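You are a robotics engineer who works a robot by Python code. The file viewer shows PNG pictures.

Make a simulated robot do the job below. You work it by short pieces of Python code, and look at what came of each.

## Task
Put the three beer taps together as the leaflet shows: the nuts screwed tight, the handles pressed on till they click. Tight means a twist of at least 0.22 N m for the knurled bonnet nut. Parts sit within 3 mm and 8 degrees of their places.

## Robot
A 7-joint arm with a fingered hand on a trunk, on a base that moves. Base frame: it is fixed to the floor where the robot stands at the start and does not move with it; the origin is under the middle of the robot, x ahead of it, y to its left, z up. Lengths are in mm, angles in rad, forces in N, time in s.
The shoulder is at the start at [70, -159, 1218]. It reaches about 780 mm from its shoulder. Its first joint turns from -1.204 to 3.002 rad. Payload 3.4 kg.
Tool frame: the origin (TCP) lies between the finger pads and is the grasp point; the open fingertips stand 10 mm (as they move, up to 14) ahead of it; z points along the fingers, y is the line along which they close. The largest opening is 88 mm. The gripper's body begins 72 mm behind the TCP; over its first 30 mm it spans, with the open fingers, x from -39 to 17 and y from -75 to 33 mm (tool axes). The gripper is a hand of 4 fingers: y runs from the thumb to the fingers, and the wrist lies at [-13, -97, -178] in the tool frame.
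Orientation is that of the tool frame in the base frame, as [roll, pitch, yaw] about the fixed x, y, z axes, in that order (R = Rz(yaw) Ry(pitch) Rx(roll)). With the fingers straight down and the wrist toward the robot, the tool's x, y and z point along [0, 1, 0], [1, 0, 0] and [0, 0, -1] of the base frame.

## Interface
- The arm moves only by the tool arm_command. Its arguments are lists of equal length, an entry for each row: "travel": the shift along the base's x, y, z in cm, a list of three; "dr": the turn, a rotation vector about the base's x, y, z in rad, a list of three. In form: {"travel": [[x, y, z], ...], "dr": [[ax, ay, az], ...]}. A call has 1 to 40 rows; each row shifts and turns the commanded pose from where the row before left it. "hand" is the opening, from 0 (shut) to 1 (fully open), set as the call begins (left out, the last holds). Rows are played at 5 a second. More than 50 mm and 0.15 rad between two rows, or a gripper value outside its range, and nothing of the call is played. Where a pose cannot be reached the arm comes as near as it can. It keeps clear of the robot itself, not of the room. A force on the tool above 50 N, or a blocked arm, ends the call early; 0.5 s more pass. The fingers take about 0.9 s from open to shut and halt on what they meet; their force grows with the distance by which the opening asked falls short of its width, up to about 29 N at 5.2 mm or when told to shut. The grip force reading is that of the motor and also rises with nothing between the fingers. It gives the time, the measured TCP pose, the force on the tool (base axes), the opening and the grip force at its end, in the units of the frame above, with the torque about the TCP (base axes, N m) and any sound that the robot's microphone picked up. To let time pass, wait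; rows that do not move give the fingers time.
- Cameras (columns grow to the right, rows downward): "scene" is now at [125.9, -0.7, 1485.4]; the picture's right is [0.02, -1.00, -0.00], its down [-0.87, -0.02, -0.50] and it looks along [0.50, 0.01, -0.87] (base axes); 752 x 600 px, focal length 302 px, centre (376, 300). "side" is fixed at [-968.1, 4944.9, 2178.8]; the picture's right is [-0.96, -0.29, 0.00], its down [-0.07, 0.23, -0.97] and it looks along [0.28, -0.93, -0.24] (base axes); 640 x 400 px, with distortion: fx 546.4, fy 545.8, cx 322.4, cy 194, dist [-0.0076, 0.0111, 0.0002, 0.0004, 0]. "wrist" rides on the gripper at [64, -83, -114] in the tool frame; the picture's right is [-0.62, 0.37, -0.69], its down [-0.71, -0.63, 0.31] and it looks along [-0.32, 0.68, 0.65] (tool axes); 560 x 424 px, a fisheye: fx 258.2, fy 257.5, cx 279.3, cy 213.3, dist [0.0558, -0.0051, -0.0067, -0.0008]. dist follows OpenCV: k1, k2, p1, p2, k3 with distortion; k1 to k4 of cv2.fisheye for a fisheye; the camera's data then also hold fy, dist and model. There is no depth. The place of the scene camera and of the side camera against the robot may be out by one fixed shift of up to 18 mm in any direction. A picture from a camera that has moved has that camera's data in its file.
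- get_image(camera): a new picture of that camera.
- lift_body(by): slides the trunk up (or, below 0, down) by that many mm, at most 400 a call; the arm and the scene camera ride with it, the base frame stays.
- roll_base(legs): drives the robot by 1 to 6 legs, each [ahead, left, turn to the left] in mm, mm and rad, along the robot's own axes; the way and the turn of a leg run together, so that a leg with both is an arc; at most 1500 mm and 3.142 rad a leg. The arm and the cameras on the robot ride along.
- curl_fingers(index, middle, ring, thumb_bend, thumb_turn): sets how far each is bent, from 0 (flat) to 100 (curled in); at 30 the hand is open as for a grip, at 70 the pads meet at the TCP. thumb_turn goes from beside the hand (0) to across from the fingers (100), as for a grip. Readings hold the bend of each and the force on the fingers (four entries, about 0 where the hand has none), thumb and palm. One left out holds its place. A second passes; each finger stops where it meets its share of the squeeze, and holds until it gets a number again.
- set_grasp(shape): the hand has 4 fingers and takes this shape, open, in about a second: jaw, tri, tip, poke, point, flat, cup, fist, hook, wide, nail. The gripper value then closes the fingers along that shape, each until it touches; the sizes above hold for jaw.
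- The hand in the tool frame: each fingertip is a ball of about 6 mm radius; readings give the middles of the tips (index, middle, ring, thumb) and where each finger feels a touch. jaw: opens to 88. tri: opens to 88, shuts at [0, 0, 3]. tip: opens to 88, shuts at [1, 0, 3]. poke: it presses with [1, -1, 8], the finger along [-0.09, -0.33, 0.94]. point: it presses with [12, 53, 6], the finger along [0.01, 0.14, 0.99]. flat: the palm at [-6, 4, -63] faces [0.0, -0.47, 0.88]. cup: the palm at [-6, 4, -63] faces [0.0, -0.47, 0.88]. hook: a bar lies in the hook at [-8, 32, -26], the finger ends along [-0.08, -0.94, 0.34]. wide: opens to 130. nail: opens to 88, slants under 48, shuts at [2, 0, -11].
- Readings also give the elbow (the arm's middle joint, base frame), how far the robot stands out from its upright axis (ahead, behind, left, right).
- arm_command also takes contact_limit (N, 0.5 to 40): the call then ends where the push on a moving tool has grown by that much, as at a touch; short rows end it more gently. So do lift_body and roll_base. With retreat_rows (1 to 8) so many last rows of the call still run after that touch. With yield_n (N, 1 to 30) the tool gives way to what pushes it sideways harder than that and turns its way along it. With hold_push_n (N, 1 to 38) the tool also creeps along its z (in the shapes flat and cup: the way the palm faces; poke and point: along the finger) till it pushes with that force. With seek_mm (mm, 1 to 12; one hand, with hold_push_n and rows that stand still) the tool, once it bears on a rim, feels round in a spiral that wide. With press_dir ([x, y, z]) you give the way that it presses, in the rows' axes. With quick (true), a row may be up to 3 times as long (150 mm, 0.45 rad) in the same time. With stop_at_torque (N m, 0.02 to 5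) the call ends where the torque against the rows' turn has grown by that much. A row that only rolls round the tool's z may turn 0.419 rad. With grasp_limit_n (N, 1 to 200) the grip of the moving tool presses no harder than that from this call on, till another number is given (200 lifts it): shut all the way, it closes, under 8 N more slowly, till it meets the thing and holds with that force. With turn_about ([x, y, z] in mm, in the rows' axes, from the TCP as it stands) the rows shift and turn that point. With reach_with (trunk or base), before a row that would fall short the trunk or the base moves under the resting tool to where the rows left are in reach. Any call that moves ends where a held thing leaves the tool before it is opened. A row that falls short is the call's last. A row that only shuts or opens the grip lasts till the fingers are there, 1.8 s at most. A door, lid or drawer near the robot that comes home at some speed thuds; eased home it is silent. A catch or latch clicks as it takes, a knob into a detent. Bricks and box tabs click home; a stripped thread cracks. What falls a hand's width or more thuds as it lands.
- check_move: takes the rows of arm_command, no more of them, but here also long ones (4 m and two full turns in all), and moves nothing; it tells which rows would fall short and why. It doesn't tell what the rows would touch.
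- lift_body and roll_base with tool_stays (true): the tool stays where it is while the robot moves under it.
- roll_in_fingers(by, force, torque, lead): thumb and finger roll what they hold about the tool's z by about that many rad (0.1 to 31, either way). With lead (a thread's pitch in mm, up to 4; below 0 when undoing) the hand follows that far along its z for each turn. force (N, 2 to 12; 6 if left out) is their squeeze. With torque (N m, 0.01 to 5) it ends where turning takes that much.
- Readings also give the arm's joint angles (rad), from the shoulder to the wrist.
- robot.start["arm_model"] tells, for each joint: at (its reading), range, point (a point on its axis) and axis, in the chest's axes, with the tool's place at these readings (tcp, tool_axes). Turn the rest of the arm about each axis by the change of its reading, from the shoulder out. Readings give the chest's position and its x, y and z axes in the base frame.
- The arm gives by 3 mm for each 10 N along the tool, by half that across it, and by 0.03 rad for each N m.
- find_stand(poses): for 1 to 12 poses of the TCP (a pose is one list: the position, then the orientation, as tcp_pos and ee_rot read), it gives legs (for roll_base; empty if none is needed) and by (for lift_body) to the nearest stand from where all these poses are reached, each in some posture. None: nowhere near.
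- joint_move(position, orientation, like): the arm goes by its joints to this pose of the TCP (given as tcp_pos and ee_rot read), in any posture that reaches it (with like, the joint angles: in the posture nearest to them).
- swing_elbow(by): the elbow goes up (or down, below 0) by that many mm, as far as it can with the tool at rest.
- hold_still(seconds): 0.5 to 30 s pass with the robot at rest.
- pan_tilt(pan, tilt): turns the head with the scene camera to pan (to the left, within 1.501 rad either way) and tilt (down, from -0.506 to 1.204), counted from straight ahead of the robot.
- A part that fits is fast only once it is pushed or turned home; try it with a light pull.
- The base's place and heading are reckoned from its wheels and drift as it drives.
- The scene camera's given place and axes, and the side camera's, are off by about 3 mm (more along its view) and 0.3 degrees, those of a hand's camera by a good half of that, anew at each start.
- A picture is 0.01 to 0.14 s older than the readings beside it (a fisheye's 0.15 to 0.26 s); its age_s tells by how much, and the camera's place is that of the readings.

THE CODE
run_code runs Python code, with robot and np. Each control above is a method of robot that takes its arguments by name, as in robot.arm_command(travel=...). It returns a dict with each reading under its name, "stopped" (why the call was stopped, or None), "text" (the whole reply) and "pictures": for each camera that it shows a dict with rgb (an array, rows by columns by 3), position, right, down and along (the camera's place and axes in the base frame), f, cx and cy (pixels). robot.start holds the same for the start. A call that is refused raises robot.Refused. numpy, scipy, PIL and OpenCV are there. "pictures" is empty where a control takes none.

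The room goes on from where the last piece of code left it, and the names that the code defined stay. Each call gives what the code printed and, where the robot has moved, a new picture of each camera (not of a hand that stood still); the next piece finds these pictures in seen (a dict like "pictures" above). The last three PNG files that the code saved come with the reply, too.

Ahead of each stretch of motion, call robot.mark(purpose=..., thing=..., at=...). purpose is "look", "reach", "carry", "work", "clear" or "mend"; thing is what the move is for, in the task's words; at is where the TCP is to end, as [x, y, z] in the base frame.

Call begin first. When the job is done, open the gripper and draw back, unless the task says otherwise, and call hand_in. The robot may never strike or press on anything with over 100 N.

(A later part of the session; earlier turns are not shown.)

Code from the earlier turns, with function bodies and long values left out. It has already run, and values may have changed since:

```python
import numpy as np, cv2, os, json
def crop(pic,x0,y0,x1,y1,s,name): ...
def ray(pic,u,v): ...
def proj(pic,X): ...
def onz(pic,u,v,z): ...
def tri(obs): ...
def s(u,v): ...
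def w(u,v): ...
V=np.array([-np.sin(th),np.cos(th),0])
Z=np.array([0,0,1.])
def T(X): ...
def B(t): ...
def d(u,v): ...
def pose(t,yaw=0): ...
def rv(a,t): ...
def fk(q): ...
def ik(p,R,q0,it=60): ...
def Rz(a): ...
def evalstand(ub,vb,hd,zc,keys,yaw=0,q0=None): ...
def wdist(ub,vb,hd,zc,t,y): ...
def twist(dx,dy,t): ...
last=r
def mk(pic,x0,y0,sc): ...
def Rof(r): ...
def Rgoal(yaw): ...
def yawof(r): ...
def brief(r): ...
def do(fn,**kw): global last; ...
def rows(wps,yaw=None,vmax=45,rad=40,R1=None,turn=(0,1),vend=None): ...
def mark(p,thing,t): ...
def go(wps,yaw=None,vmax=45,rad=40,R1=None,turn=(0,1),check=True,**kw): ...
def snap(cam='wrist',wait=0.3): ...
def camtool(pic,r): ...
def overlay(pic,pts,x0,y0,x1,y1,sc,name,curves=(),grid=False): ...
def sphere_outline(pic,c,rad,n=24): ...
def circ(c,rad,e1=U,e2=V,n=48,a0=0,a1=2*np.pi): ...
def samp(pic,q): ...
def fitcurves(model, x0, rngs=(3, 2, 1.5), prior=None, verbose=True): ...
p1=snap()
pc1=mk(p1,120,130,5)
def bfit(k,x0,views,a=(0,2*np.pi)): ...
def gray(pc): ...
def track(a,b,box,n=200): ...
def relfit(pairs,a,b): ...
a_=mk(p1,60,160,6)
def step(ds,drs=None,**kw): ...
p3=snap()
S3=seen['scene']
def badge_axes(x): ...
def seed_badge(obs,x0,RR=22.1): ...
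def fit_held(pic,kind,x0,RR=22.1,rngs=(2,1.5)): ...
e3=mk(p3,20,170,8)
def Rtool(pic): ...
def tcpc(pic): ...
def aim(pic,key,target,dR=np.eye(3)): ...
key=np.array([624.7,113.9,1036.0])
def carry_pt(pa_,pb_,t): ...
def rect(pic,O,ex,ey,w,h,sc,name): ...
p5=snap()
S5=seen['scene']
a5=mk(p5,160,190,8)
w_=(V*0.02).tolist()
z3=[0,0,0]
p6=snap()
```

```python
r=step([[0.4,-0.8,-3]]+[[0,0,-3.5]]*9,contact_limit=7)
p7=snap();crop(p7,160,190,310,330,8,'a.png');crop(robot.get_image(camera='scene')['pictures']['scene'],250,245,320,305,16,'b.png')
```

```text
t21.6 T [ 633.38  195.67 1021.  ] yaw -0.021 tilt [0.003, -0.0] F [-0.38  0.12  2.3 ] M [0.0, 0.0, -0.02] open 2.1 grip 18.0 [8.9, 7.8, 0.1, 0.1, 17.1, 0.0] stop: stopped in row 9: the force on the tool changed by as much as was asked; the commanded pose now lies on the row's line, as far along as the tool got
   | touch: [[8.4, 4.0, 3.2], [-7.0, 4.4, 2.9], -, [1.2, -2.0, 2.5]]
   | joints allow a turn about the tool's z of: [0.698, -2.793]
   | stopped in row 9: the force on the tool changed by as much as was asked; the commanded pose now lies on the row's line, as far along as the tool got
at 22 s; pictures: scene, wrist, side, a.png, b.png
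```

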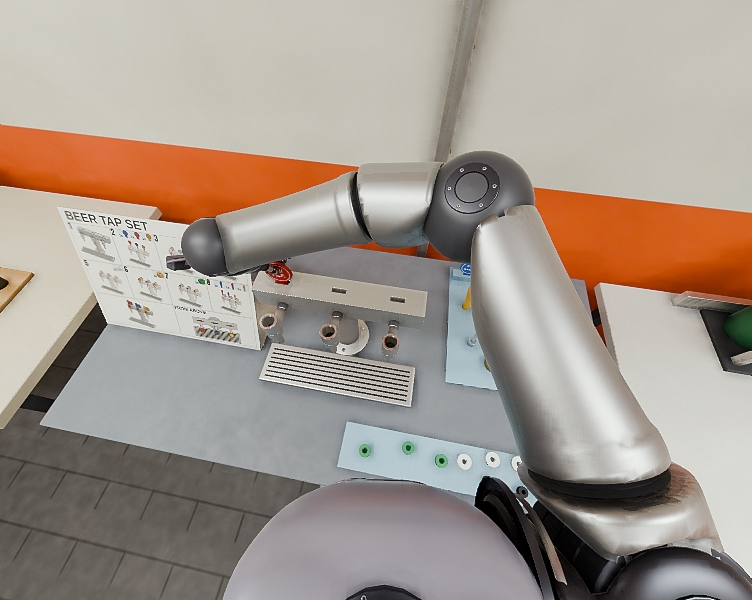

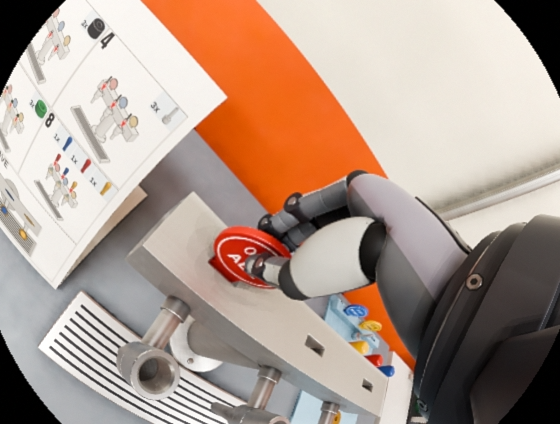

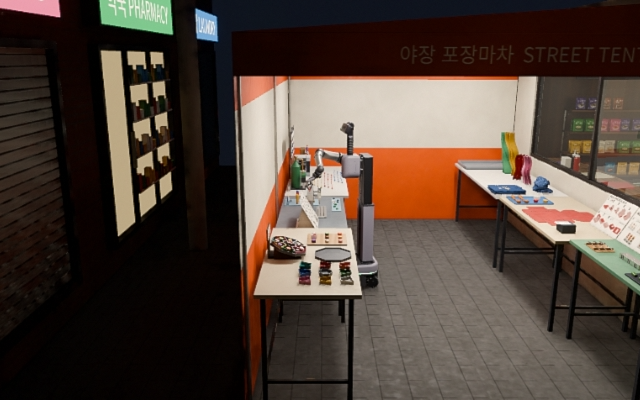

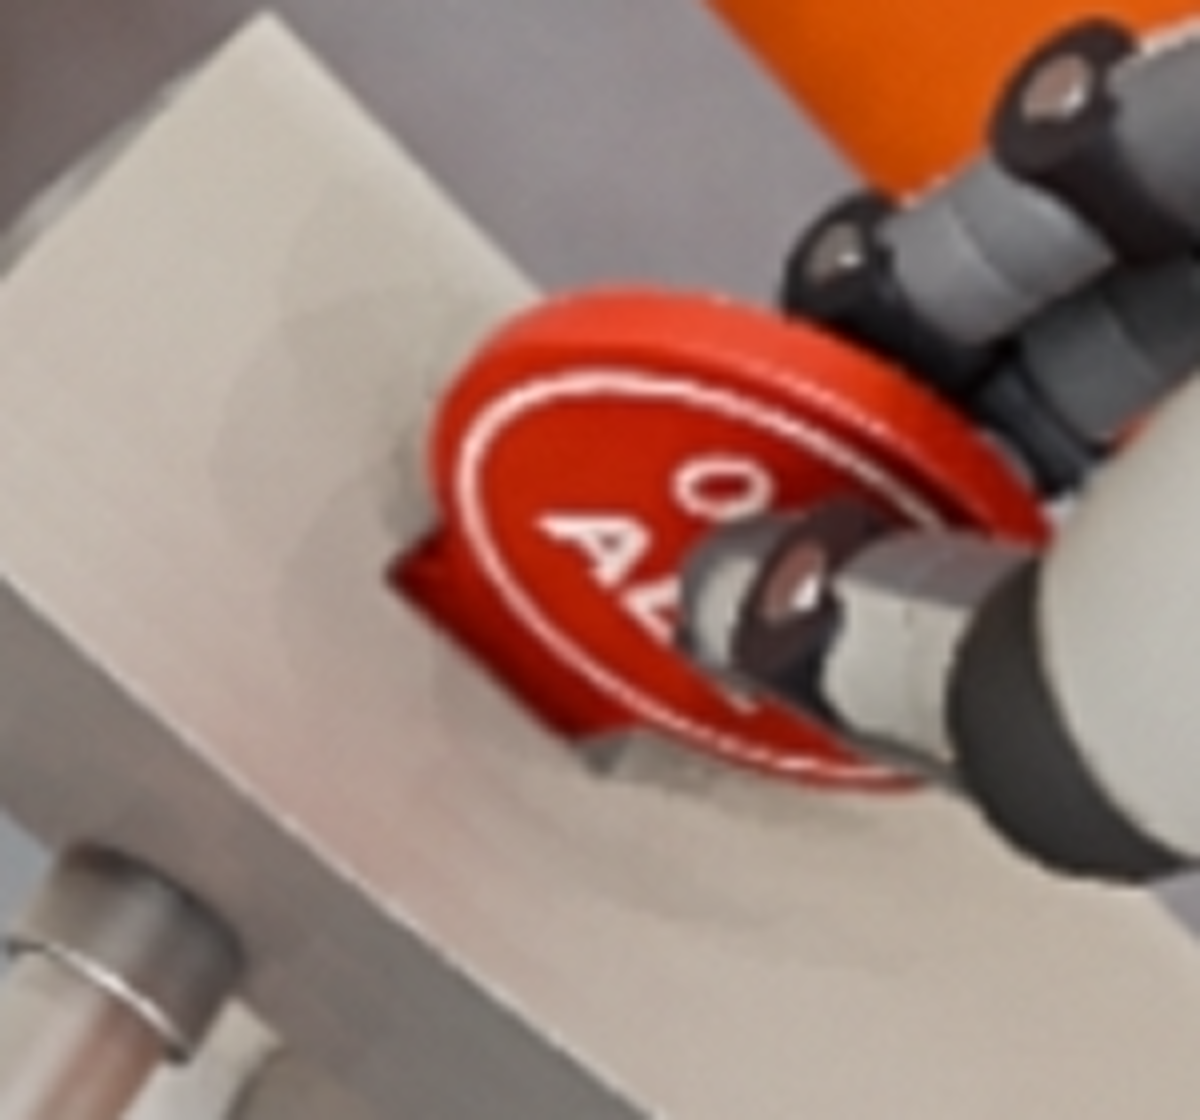

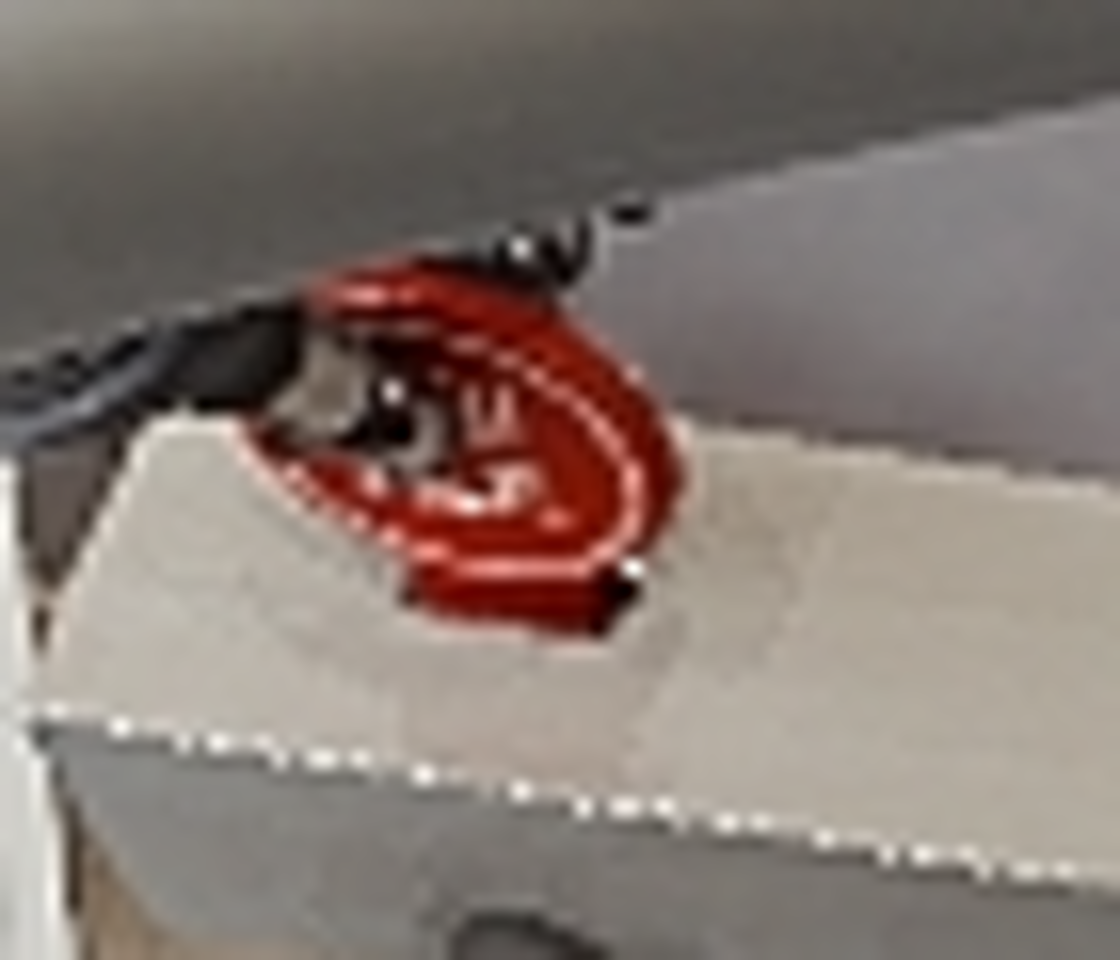

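```python
crop(p3,100,188,146,234,24,'a.png')
im=p3['rgb'].astype(float)
for ztop in (979,):
    cs=[T(onz(*e3(*q),ztop)) for q in [(706,264),(772,202),(948,397),(885,456)]];print(cs)
    for dep in (0,10,18,24):
        print(dep,[(proj(p3,B(c_-[0,0,dep]))-[100,188]+.5)*24 for c_ in cs[1:3]])
crop(seen['scene'],500,255,560,300,16,'b.png')
crop(p3,305,290,365,340,16,'c.png')
```

```text
[array([627.47, 209.87, 979.  ]), array([638.14, 210.24, 979.  ]), array([637.31, 180.86, 979.  ]), array([627.06, 181.17, 979.  ])]
0 [array([397.75, 176.12]), array([925.78, 761.  ])]
10 [array([349.92, 272.2 ]), array([861.2 , 836.22])]
18 [array([314.37, 344.47]), array([812.97, 892.76])]
24 [array([289.16, 396.19]), array([778.63, 933.2 ])]
at 22 s; pictures: a.png, b.png, c.png
```

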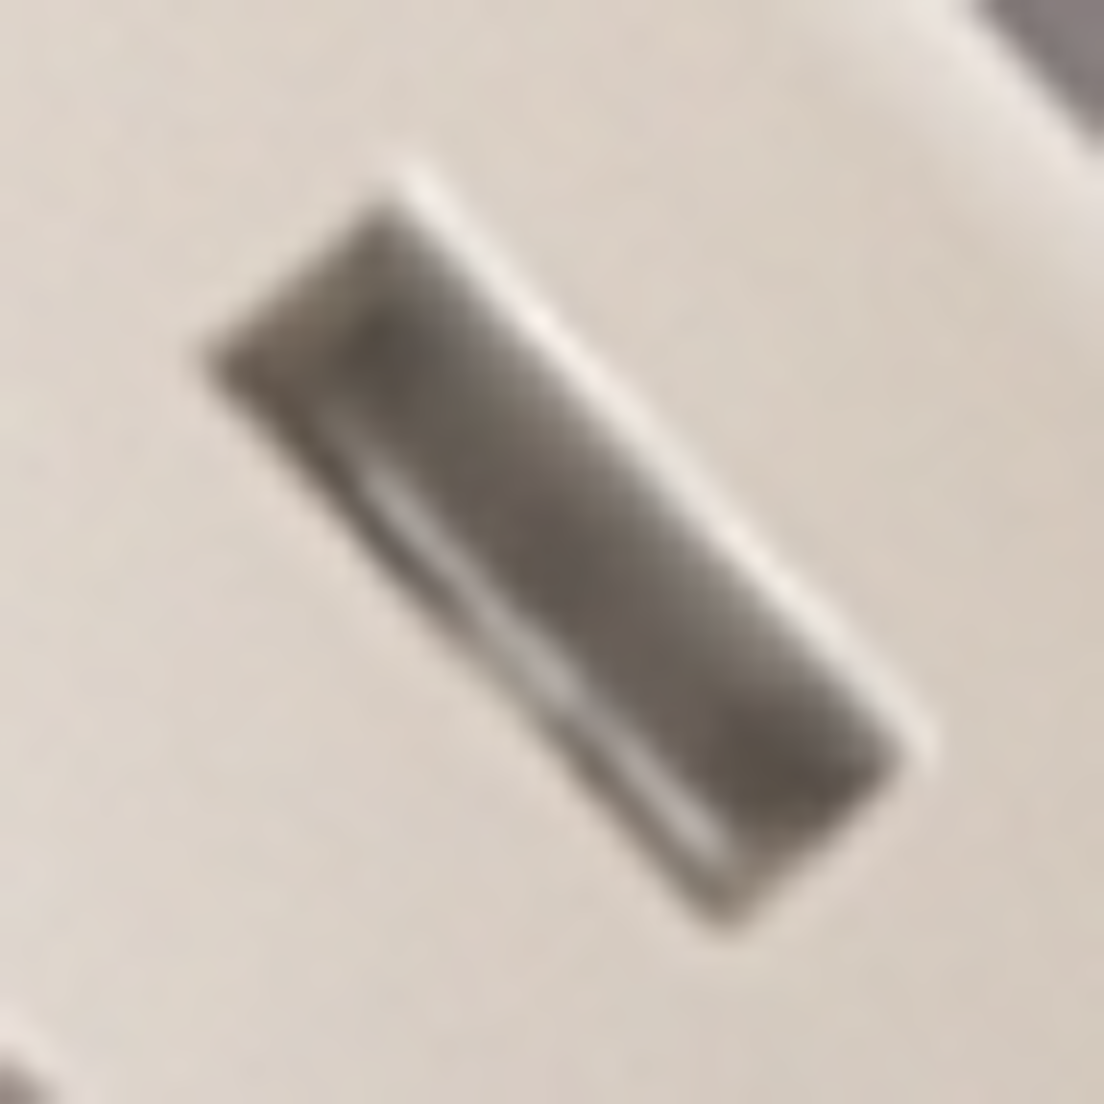

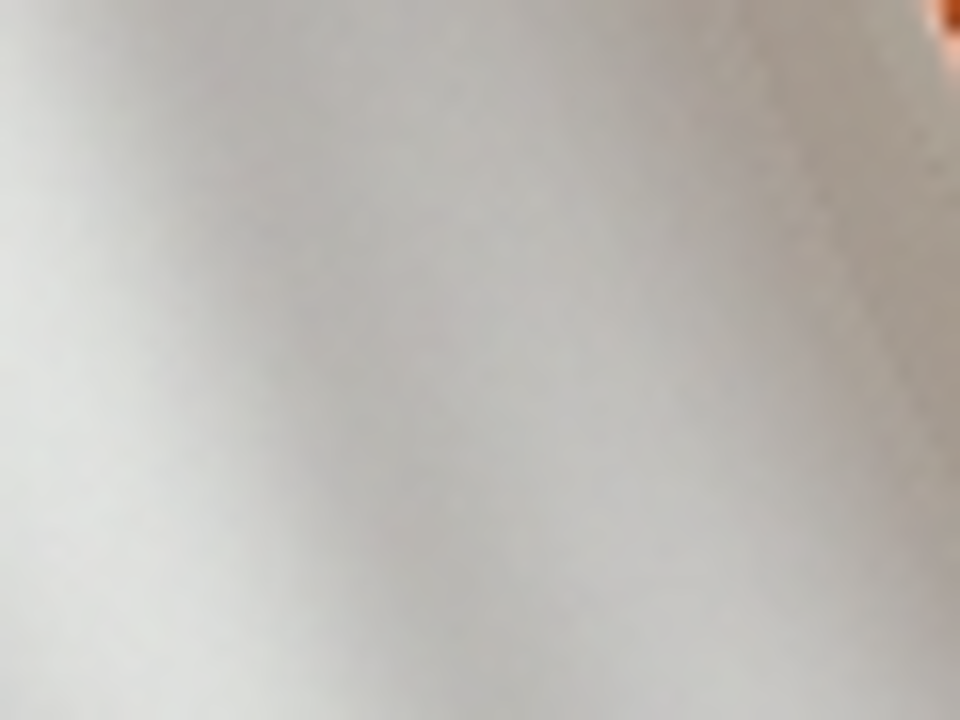

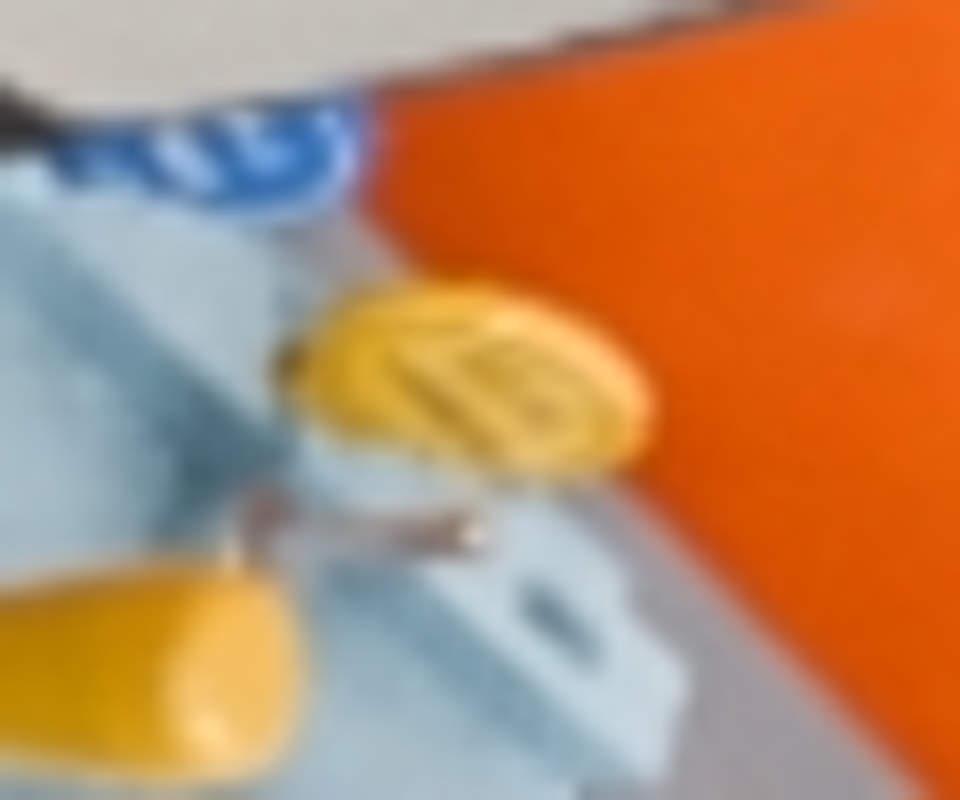

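```python
mark('work','red badge',(633,196,1018))
r=step([[0,0,0]]*5,hold_push_n=13)
p8=snap();crop(p8,160,190,310,330,8,'a.png');print(last['fingertips'])
```

```text
t22.8 T [ 633.89  194.26 1020.1 ] yaw -0.023 tilt [0.005, 0.006] F [-0.59  0.81 13.2 ] M [0.0, 0.03, -0.01] open 2.2 grip 18.0 [9.3, 8.8, 0.1, 0.0, 18.7, 0.1] stop: None
   | mean force: [-0.25, 0.43, 8.68]
   | touch: [[8.7, 4.3, 3.8], [-6.9, 3.8, 1.7], -, [1.0, -1.7, 1.7]]
   | joints allow a turn about the tool's z of: [0.698, -2.793]
[[8.7, 6.7, 3.0], [-7.1, 7.0, 2.6], [-20.7, -5.1, -55.5], [0.0, -4.5, 2.0]]
at 23 s; pictures: scene, wrist, side, a.png
```

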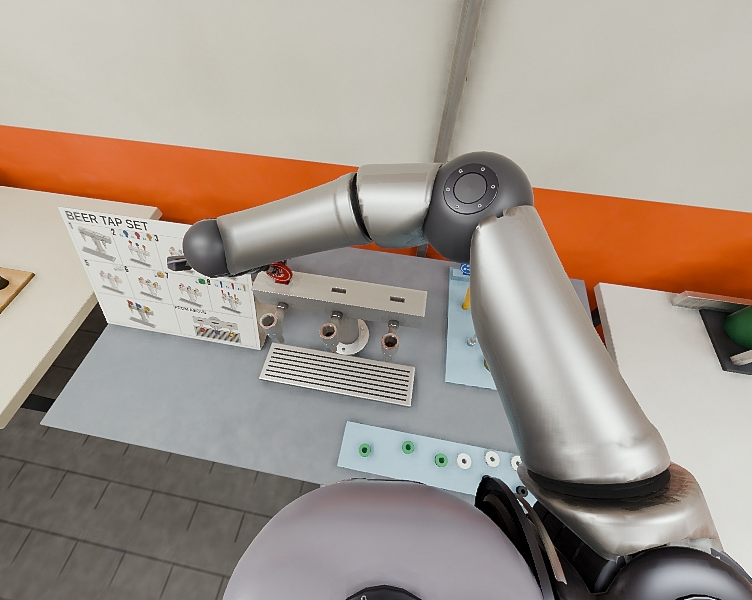

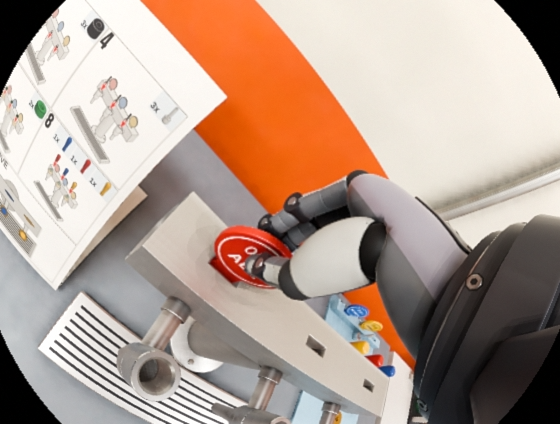

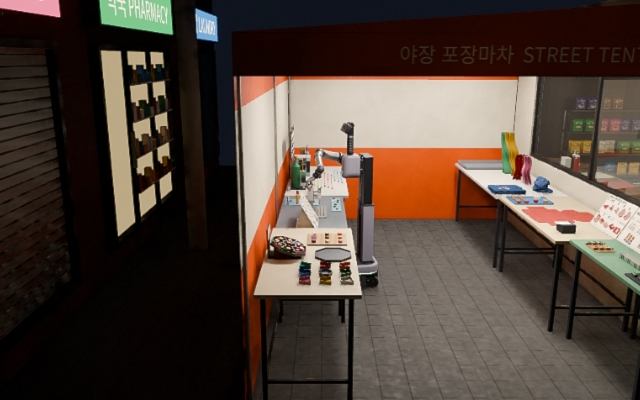

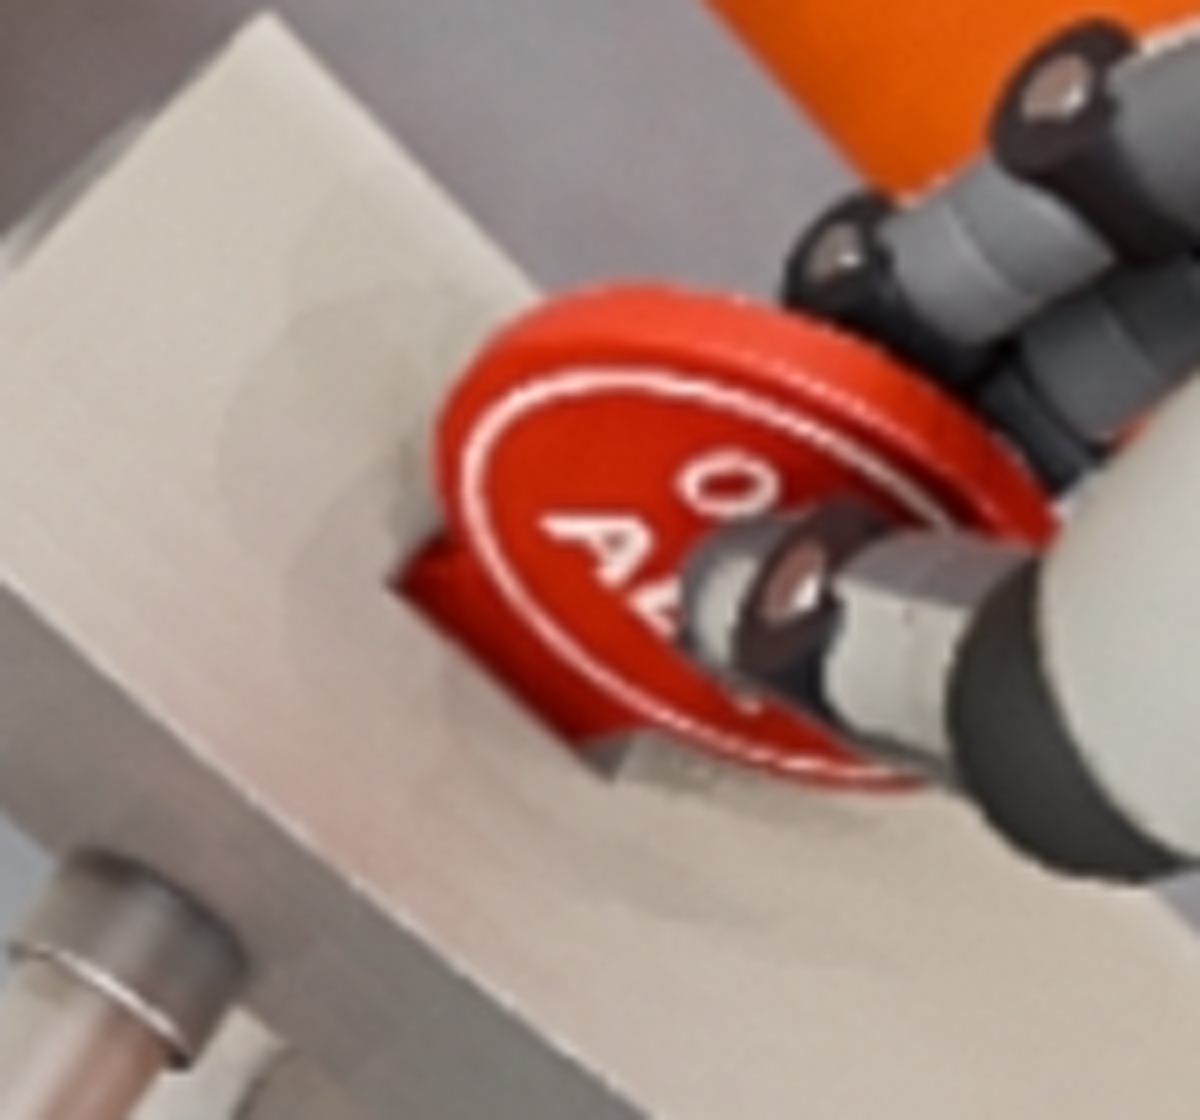

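```python
mark('clear','red badge',(634,195,1075))
def release_go(hand,pre,wps,yaw=None,vmax=45,rad=50,turn=(0,1),R1=None,**kw):
    """open, a few rows 'pre', then flow on along wps, in one call"""
    global last
    keep=last;pre=np.array(pre,float).reshape(-1,3)
    last=dict(keep);last['tcp_pos']=np.array(keep['tcp_pos'])+B(pre.sum(0))*kw.pop('count',1)
    tr,dr=rows(wps,yaw,vmax,rad,R1,turn);last=keep
    tr=[(B(x)/10).tolist() for x in pre]+tr;dr=[[0,0,0]]*len(pre)+dr
    c=robot.check_move(travel=tr,dr=dr)
    if not c['text'].startswith('every row is in reach'): print('CHECK:',c['text']); raise RuntimeError('check')
    return do('arm_command',travel=tr,dr=dr,hand=hand,**kw)
u0=T(last['tcp_pos'])
release_go(0.3,[[0,0,3.5],[0,0,0]],[u0+[0,0,45]],vmax=25,count=0)
p9=snap()
mark('reach','blue badge',(855,-215,830))
go([(680,100,1085),(790,-150,1040),(854,-215,930),(854,-215,868)],0,rad=70,hand=0.36)
p10=snap();crop(p9,120,190,310,360,7,'a.png');crop(p10,100,170,340,400,5,'b.png')
```

```text
t24.2 T [ 634.5   195.22 1062.  ] yaw -0.022 tilt [-0.001, -0.001] F [ 0.57  0.14 -0.3 ] M [0.0, 0.0, -0.05] open 26.5 grip 0.0 [0.0, 0.0, 0.1, 0.1, 0.0, 0.0] stop: None
   | joints allow a turn about the tool's z of: [0.698, -2.618]
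t27.8 T [ 852.81 -215.66  867.4 ] yaw -0.002 tilt [-0.005, -0.002] F [-0.44 -0.07 -0.5 ] M [0.01, 0.01, -0.02] open 31.6 grip 0.0 [0.0, 0.0, 0.0, 0.0, 0.0, 0.1] stop: None
   | joints allow a turn about the tool's z of: [1.571, -0.175]
at 28 s; pictures: scene, wrist, side, a.png, b.png
```

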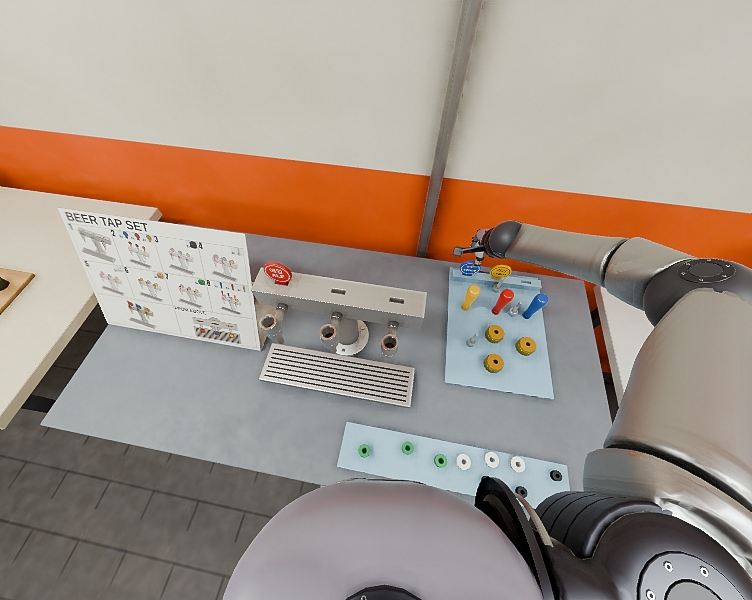

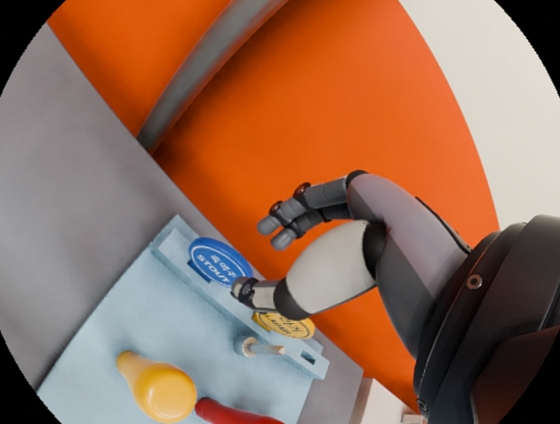

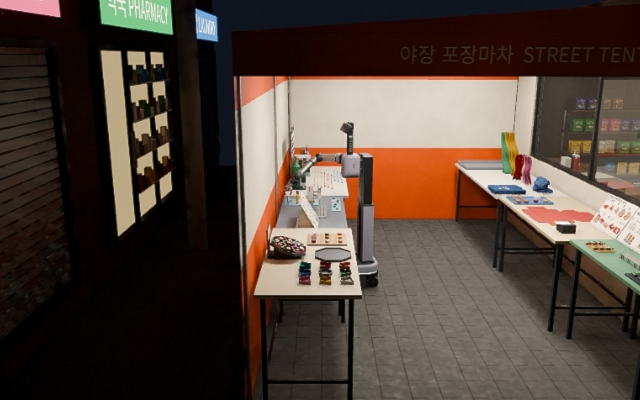

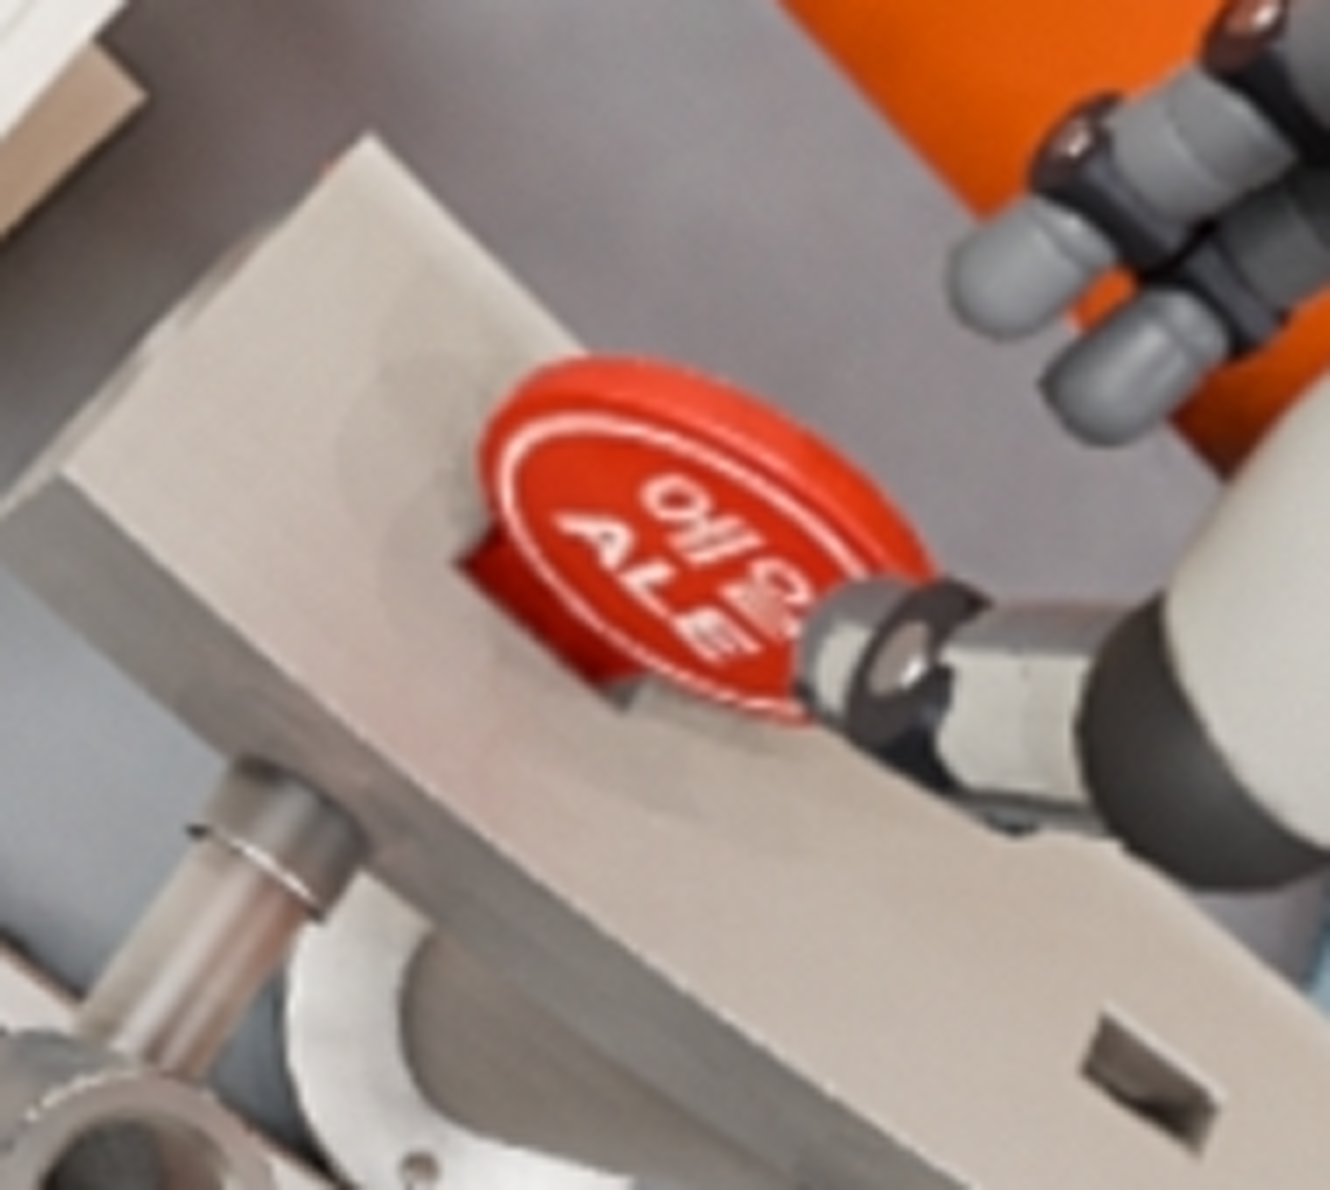

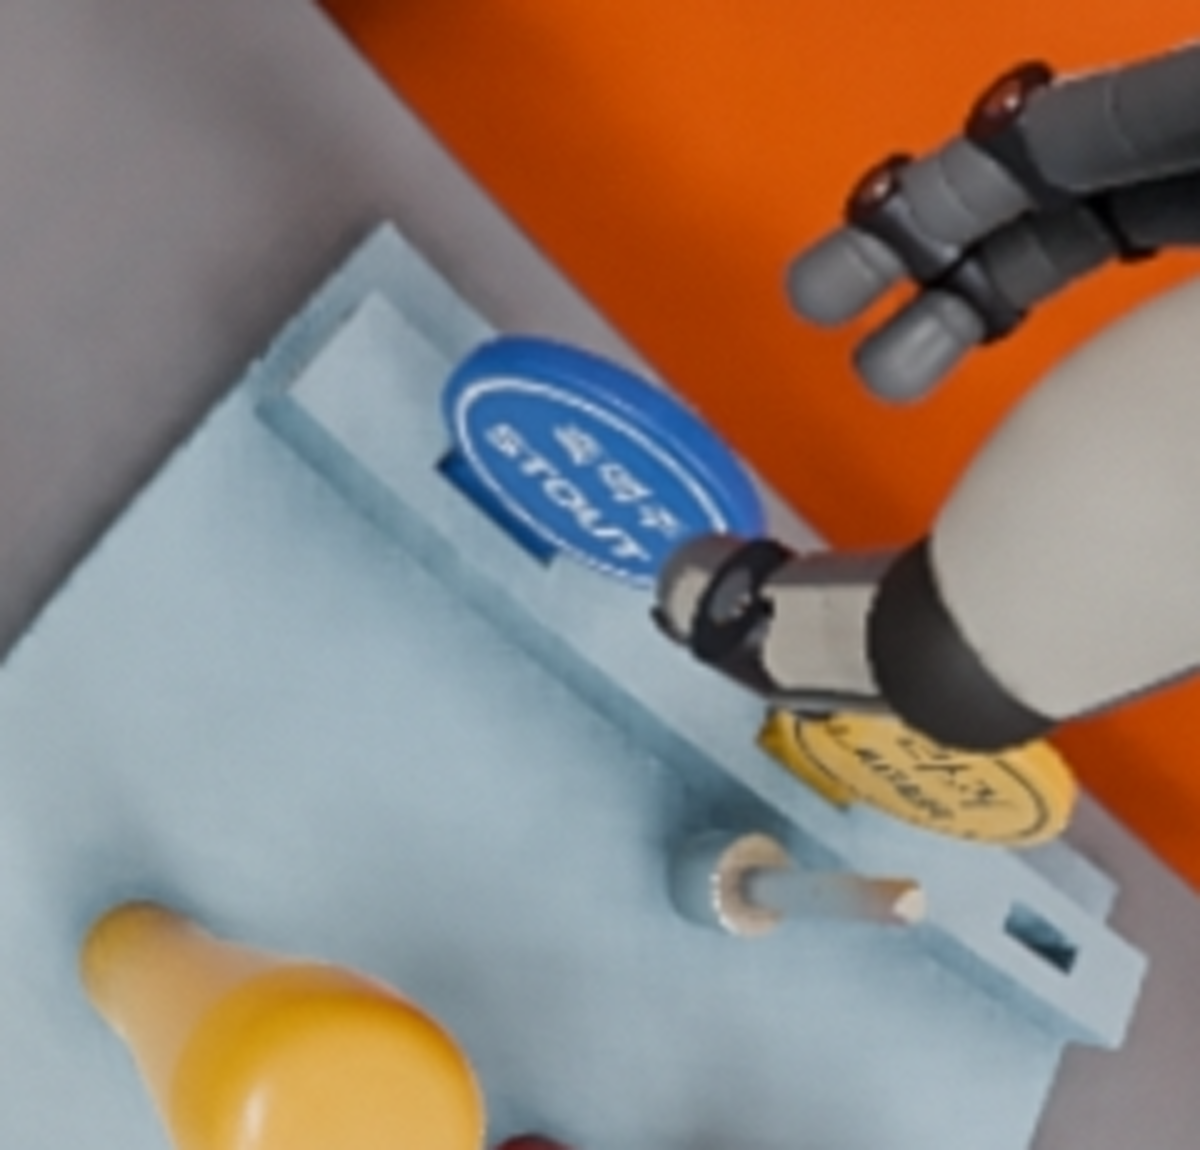

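```python
b10=mk(p10,100,170,5);o1=mk(p1,40,10,4)
for k,u_,v_ in [('l3top',pc1(108,281),b10(908,902)),('l3foot',a_(377,315),b10(757,885)),('slotY1',pc1(55,208),b10(755,741)),('slotY2',pc1(187,347),b10(845,812)),('slotB1',o1(91,316),b10(434,467)),('slotB2',o1(167,414),b10(548,566)),('slotR1',pc1(462,627),b10(1004,930))]:
    X,e=tri([u_,v_]);print(k,T(X),e)
X,e=tri([(p1,82,65),b10(598,478)]);print(T(X),e)
xb=fitcurves(lambda x:[(p1,circ(B(x[:3]),x[3],V,Z),'bright'),(p10,circ(B(x[:3]),x[3],V,Z,a0=-.6*np.pi,a1=.7*np.pi),'bright')],np.r_[T(X),22.1])
xb1=fitcurves(lambda x:[(p10,circ(B(x[:3]),xb[3],V,Z,a0=-.6*np.pi,a1=.7*np.pi),'bright')],xb[:3])
print('tcpc',tcpc(p10),'badge rel',xb1-tcpc(p10))
xr=fitcurves(lambda x:[(p1,circ(B(x[:3]),xb[3],V,Z,a0=-.5*np.pi,a1=1.1*np.pi),'bright')],xbR[:3]);print('red rel',xr-tcpc(p1))
```

```text
l3top [ 833.57 -296.55  820.4 ] [1.1, 1.1]
l3foot [ 833.04 -296.63  779.23] [0.3, 0.3]
slotY1 [ 855.52 -279.81  782.22] [0.9, 0.9]
slotY2 [ 855.61 -306.09  782.55] [1.0, 1.0]
slotB1 [ 854.59 -199.18  783.49] [1.0, 1.0]
slotB2 [ 854.55 -225.23  784.22] [0.7, 0.7]
slotR1 [ 856.67 -362.34  780.26] [0.9, 0.9]
[ 856.9  -211.95  816.82] [0.9, 0.9]
fit [ 854.19 -214.18  818.12   22.87] med px 0.08
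fit [ 854.29 -212.46  814.78] med px 0.10
tcpc [ 853.3  -215.49  866.17] badge rel [  0.99   3.04 -51.38]
fit [ 855.38 -373.37  817.11] med px 0.08
red rel [  2.81   2.02 -12.84]
at 28 s; pictures: none, as the robot has not moved
```

```python
u0=T(last['tcp_pos'])
go([u0+[3,2.5,-20],u0+[3,2.5,-40.5]],0,vmax=25)
step([[0,0,0]]*3,hand=0,grasp_limit_n=18);print(last['fingertips'])
p11=snap();crop(p11,160,190,310,330,8,'a.png')
```

```text
t28.7 T [ 857.27 -215.45  827.5 ] yaw 0.000 tilt [0.001, 0.0] F [-0.18 -0.26  0.1 ] M [-0.02, -0.03, 0.01] open 31.6 grip 0.0 [0.0, 0.0, 0.0, 0.1, 0.0, 0.0] stop: None
   | joints allow a turn about the tool's z of: [1.396, -0.175]
t31.0 T [ 856.56 -213.99  826.8 ] yaw -0.002 tilt [0.002, -0.0] F [ 1.99  0.02 -0.3 ] M [-0.04, -0.07, -0.05] open 1.1 grip 17.6 [9.5, 8.1, 0.0, 0.1, 16.1, 0.0] stop: None
   | mean force: [0.97, 0.21, -0.08]
   | touch: [[9.3, 0.9, 3.7], [-6.4, 0.9, 2.9], -, [0.7, -5.1, 2.1]]
   | joints allow a turn about the tool's z of: [1.396, -0.175]
[[9.4, 3.8, 2.9], [-7.1, 5.2, 2.1], [-20.9, -4.8, -51.5], [-0.1, -9.1, 2.3]]
at 31 s; pictures: scene, wrist, side, a.png
```

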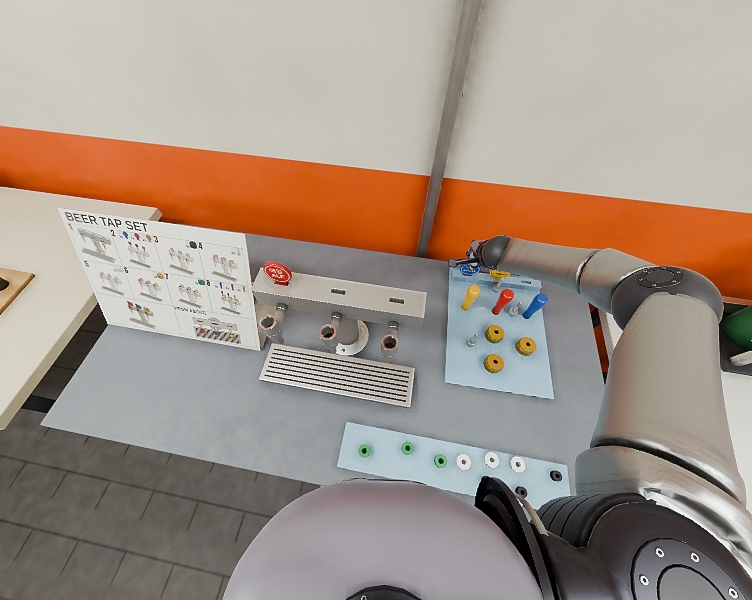

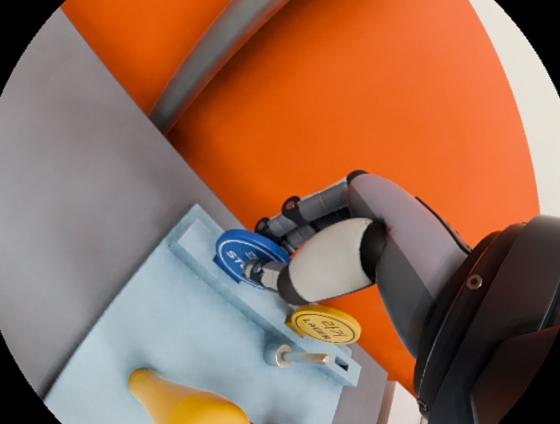

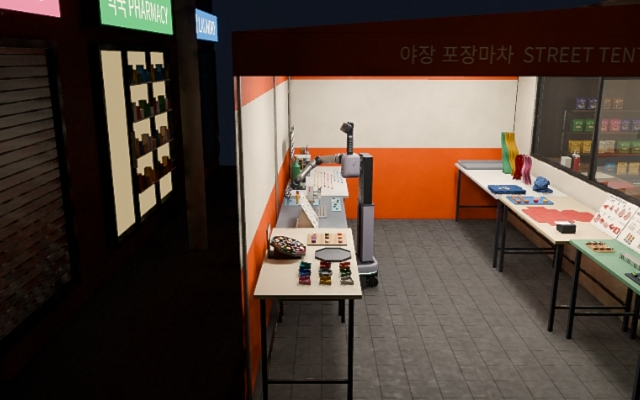

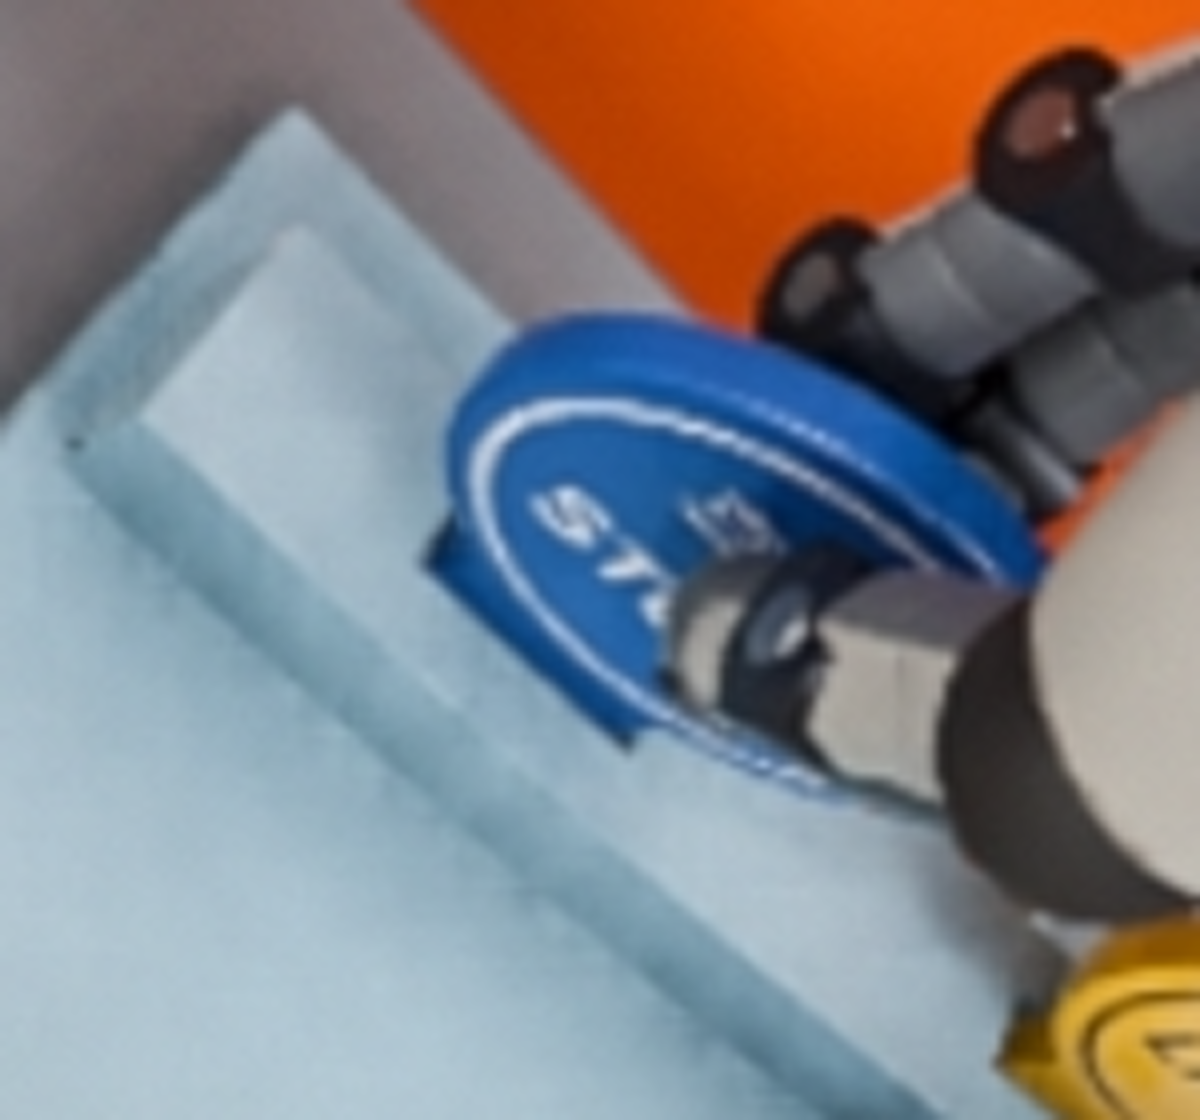

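```python
mark('carry','blue badge',(634,78,1020))
u0=T(last['tcp_pos'])
go([u0+[0,0,110],(760,-110,1075),(634,78,1085),(634,78,1049)],-0.02,rad=60)
print(last['fingertips'])
p12=snap();crop(p12,160,190,310,330,8,'a.png')
S12=robot.get_image(camera='scene')['pictures']['scene'];crop(S12,300,245,370,305,16,'b.png')
```

```text
t34.5 T [ 636.11   79.39 1050.2 ] yaw -0.014 tilt [-0.001, 0.002] F [-0.02 -0.41  0.1 ] M [0.01, 0.0, -0.02] open 1.5 grip 17.8 [9.9, 6.6, 0.0, 0.1, 16.6, 0.0] stop: None
   | touch: [[6.6, 1.3, 3.0], [-7.3, 2.3, 3.2], -, [0.0, -5.2, 2.6]]
   | joints allow a turn about the tool's z of: [1.745, -4.189]
[[6.3, 4.3, 3.0], [-6.8, 5.2, 2.7], [-20.6, -4.0, -55.2], [0.0, -8.4, 1.9]]
at 35 s; pictures: scene, wrist, side, a.png, b.png
```

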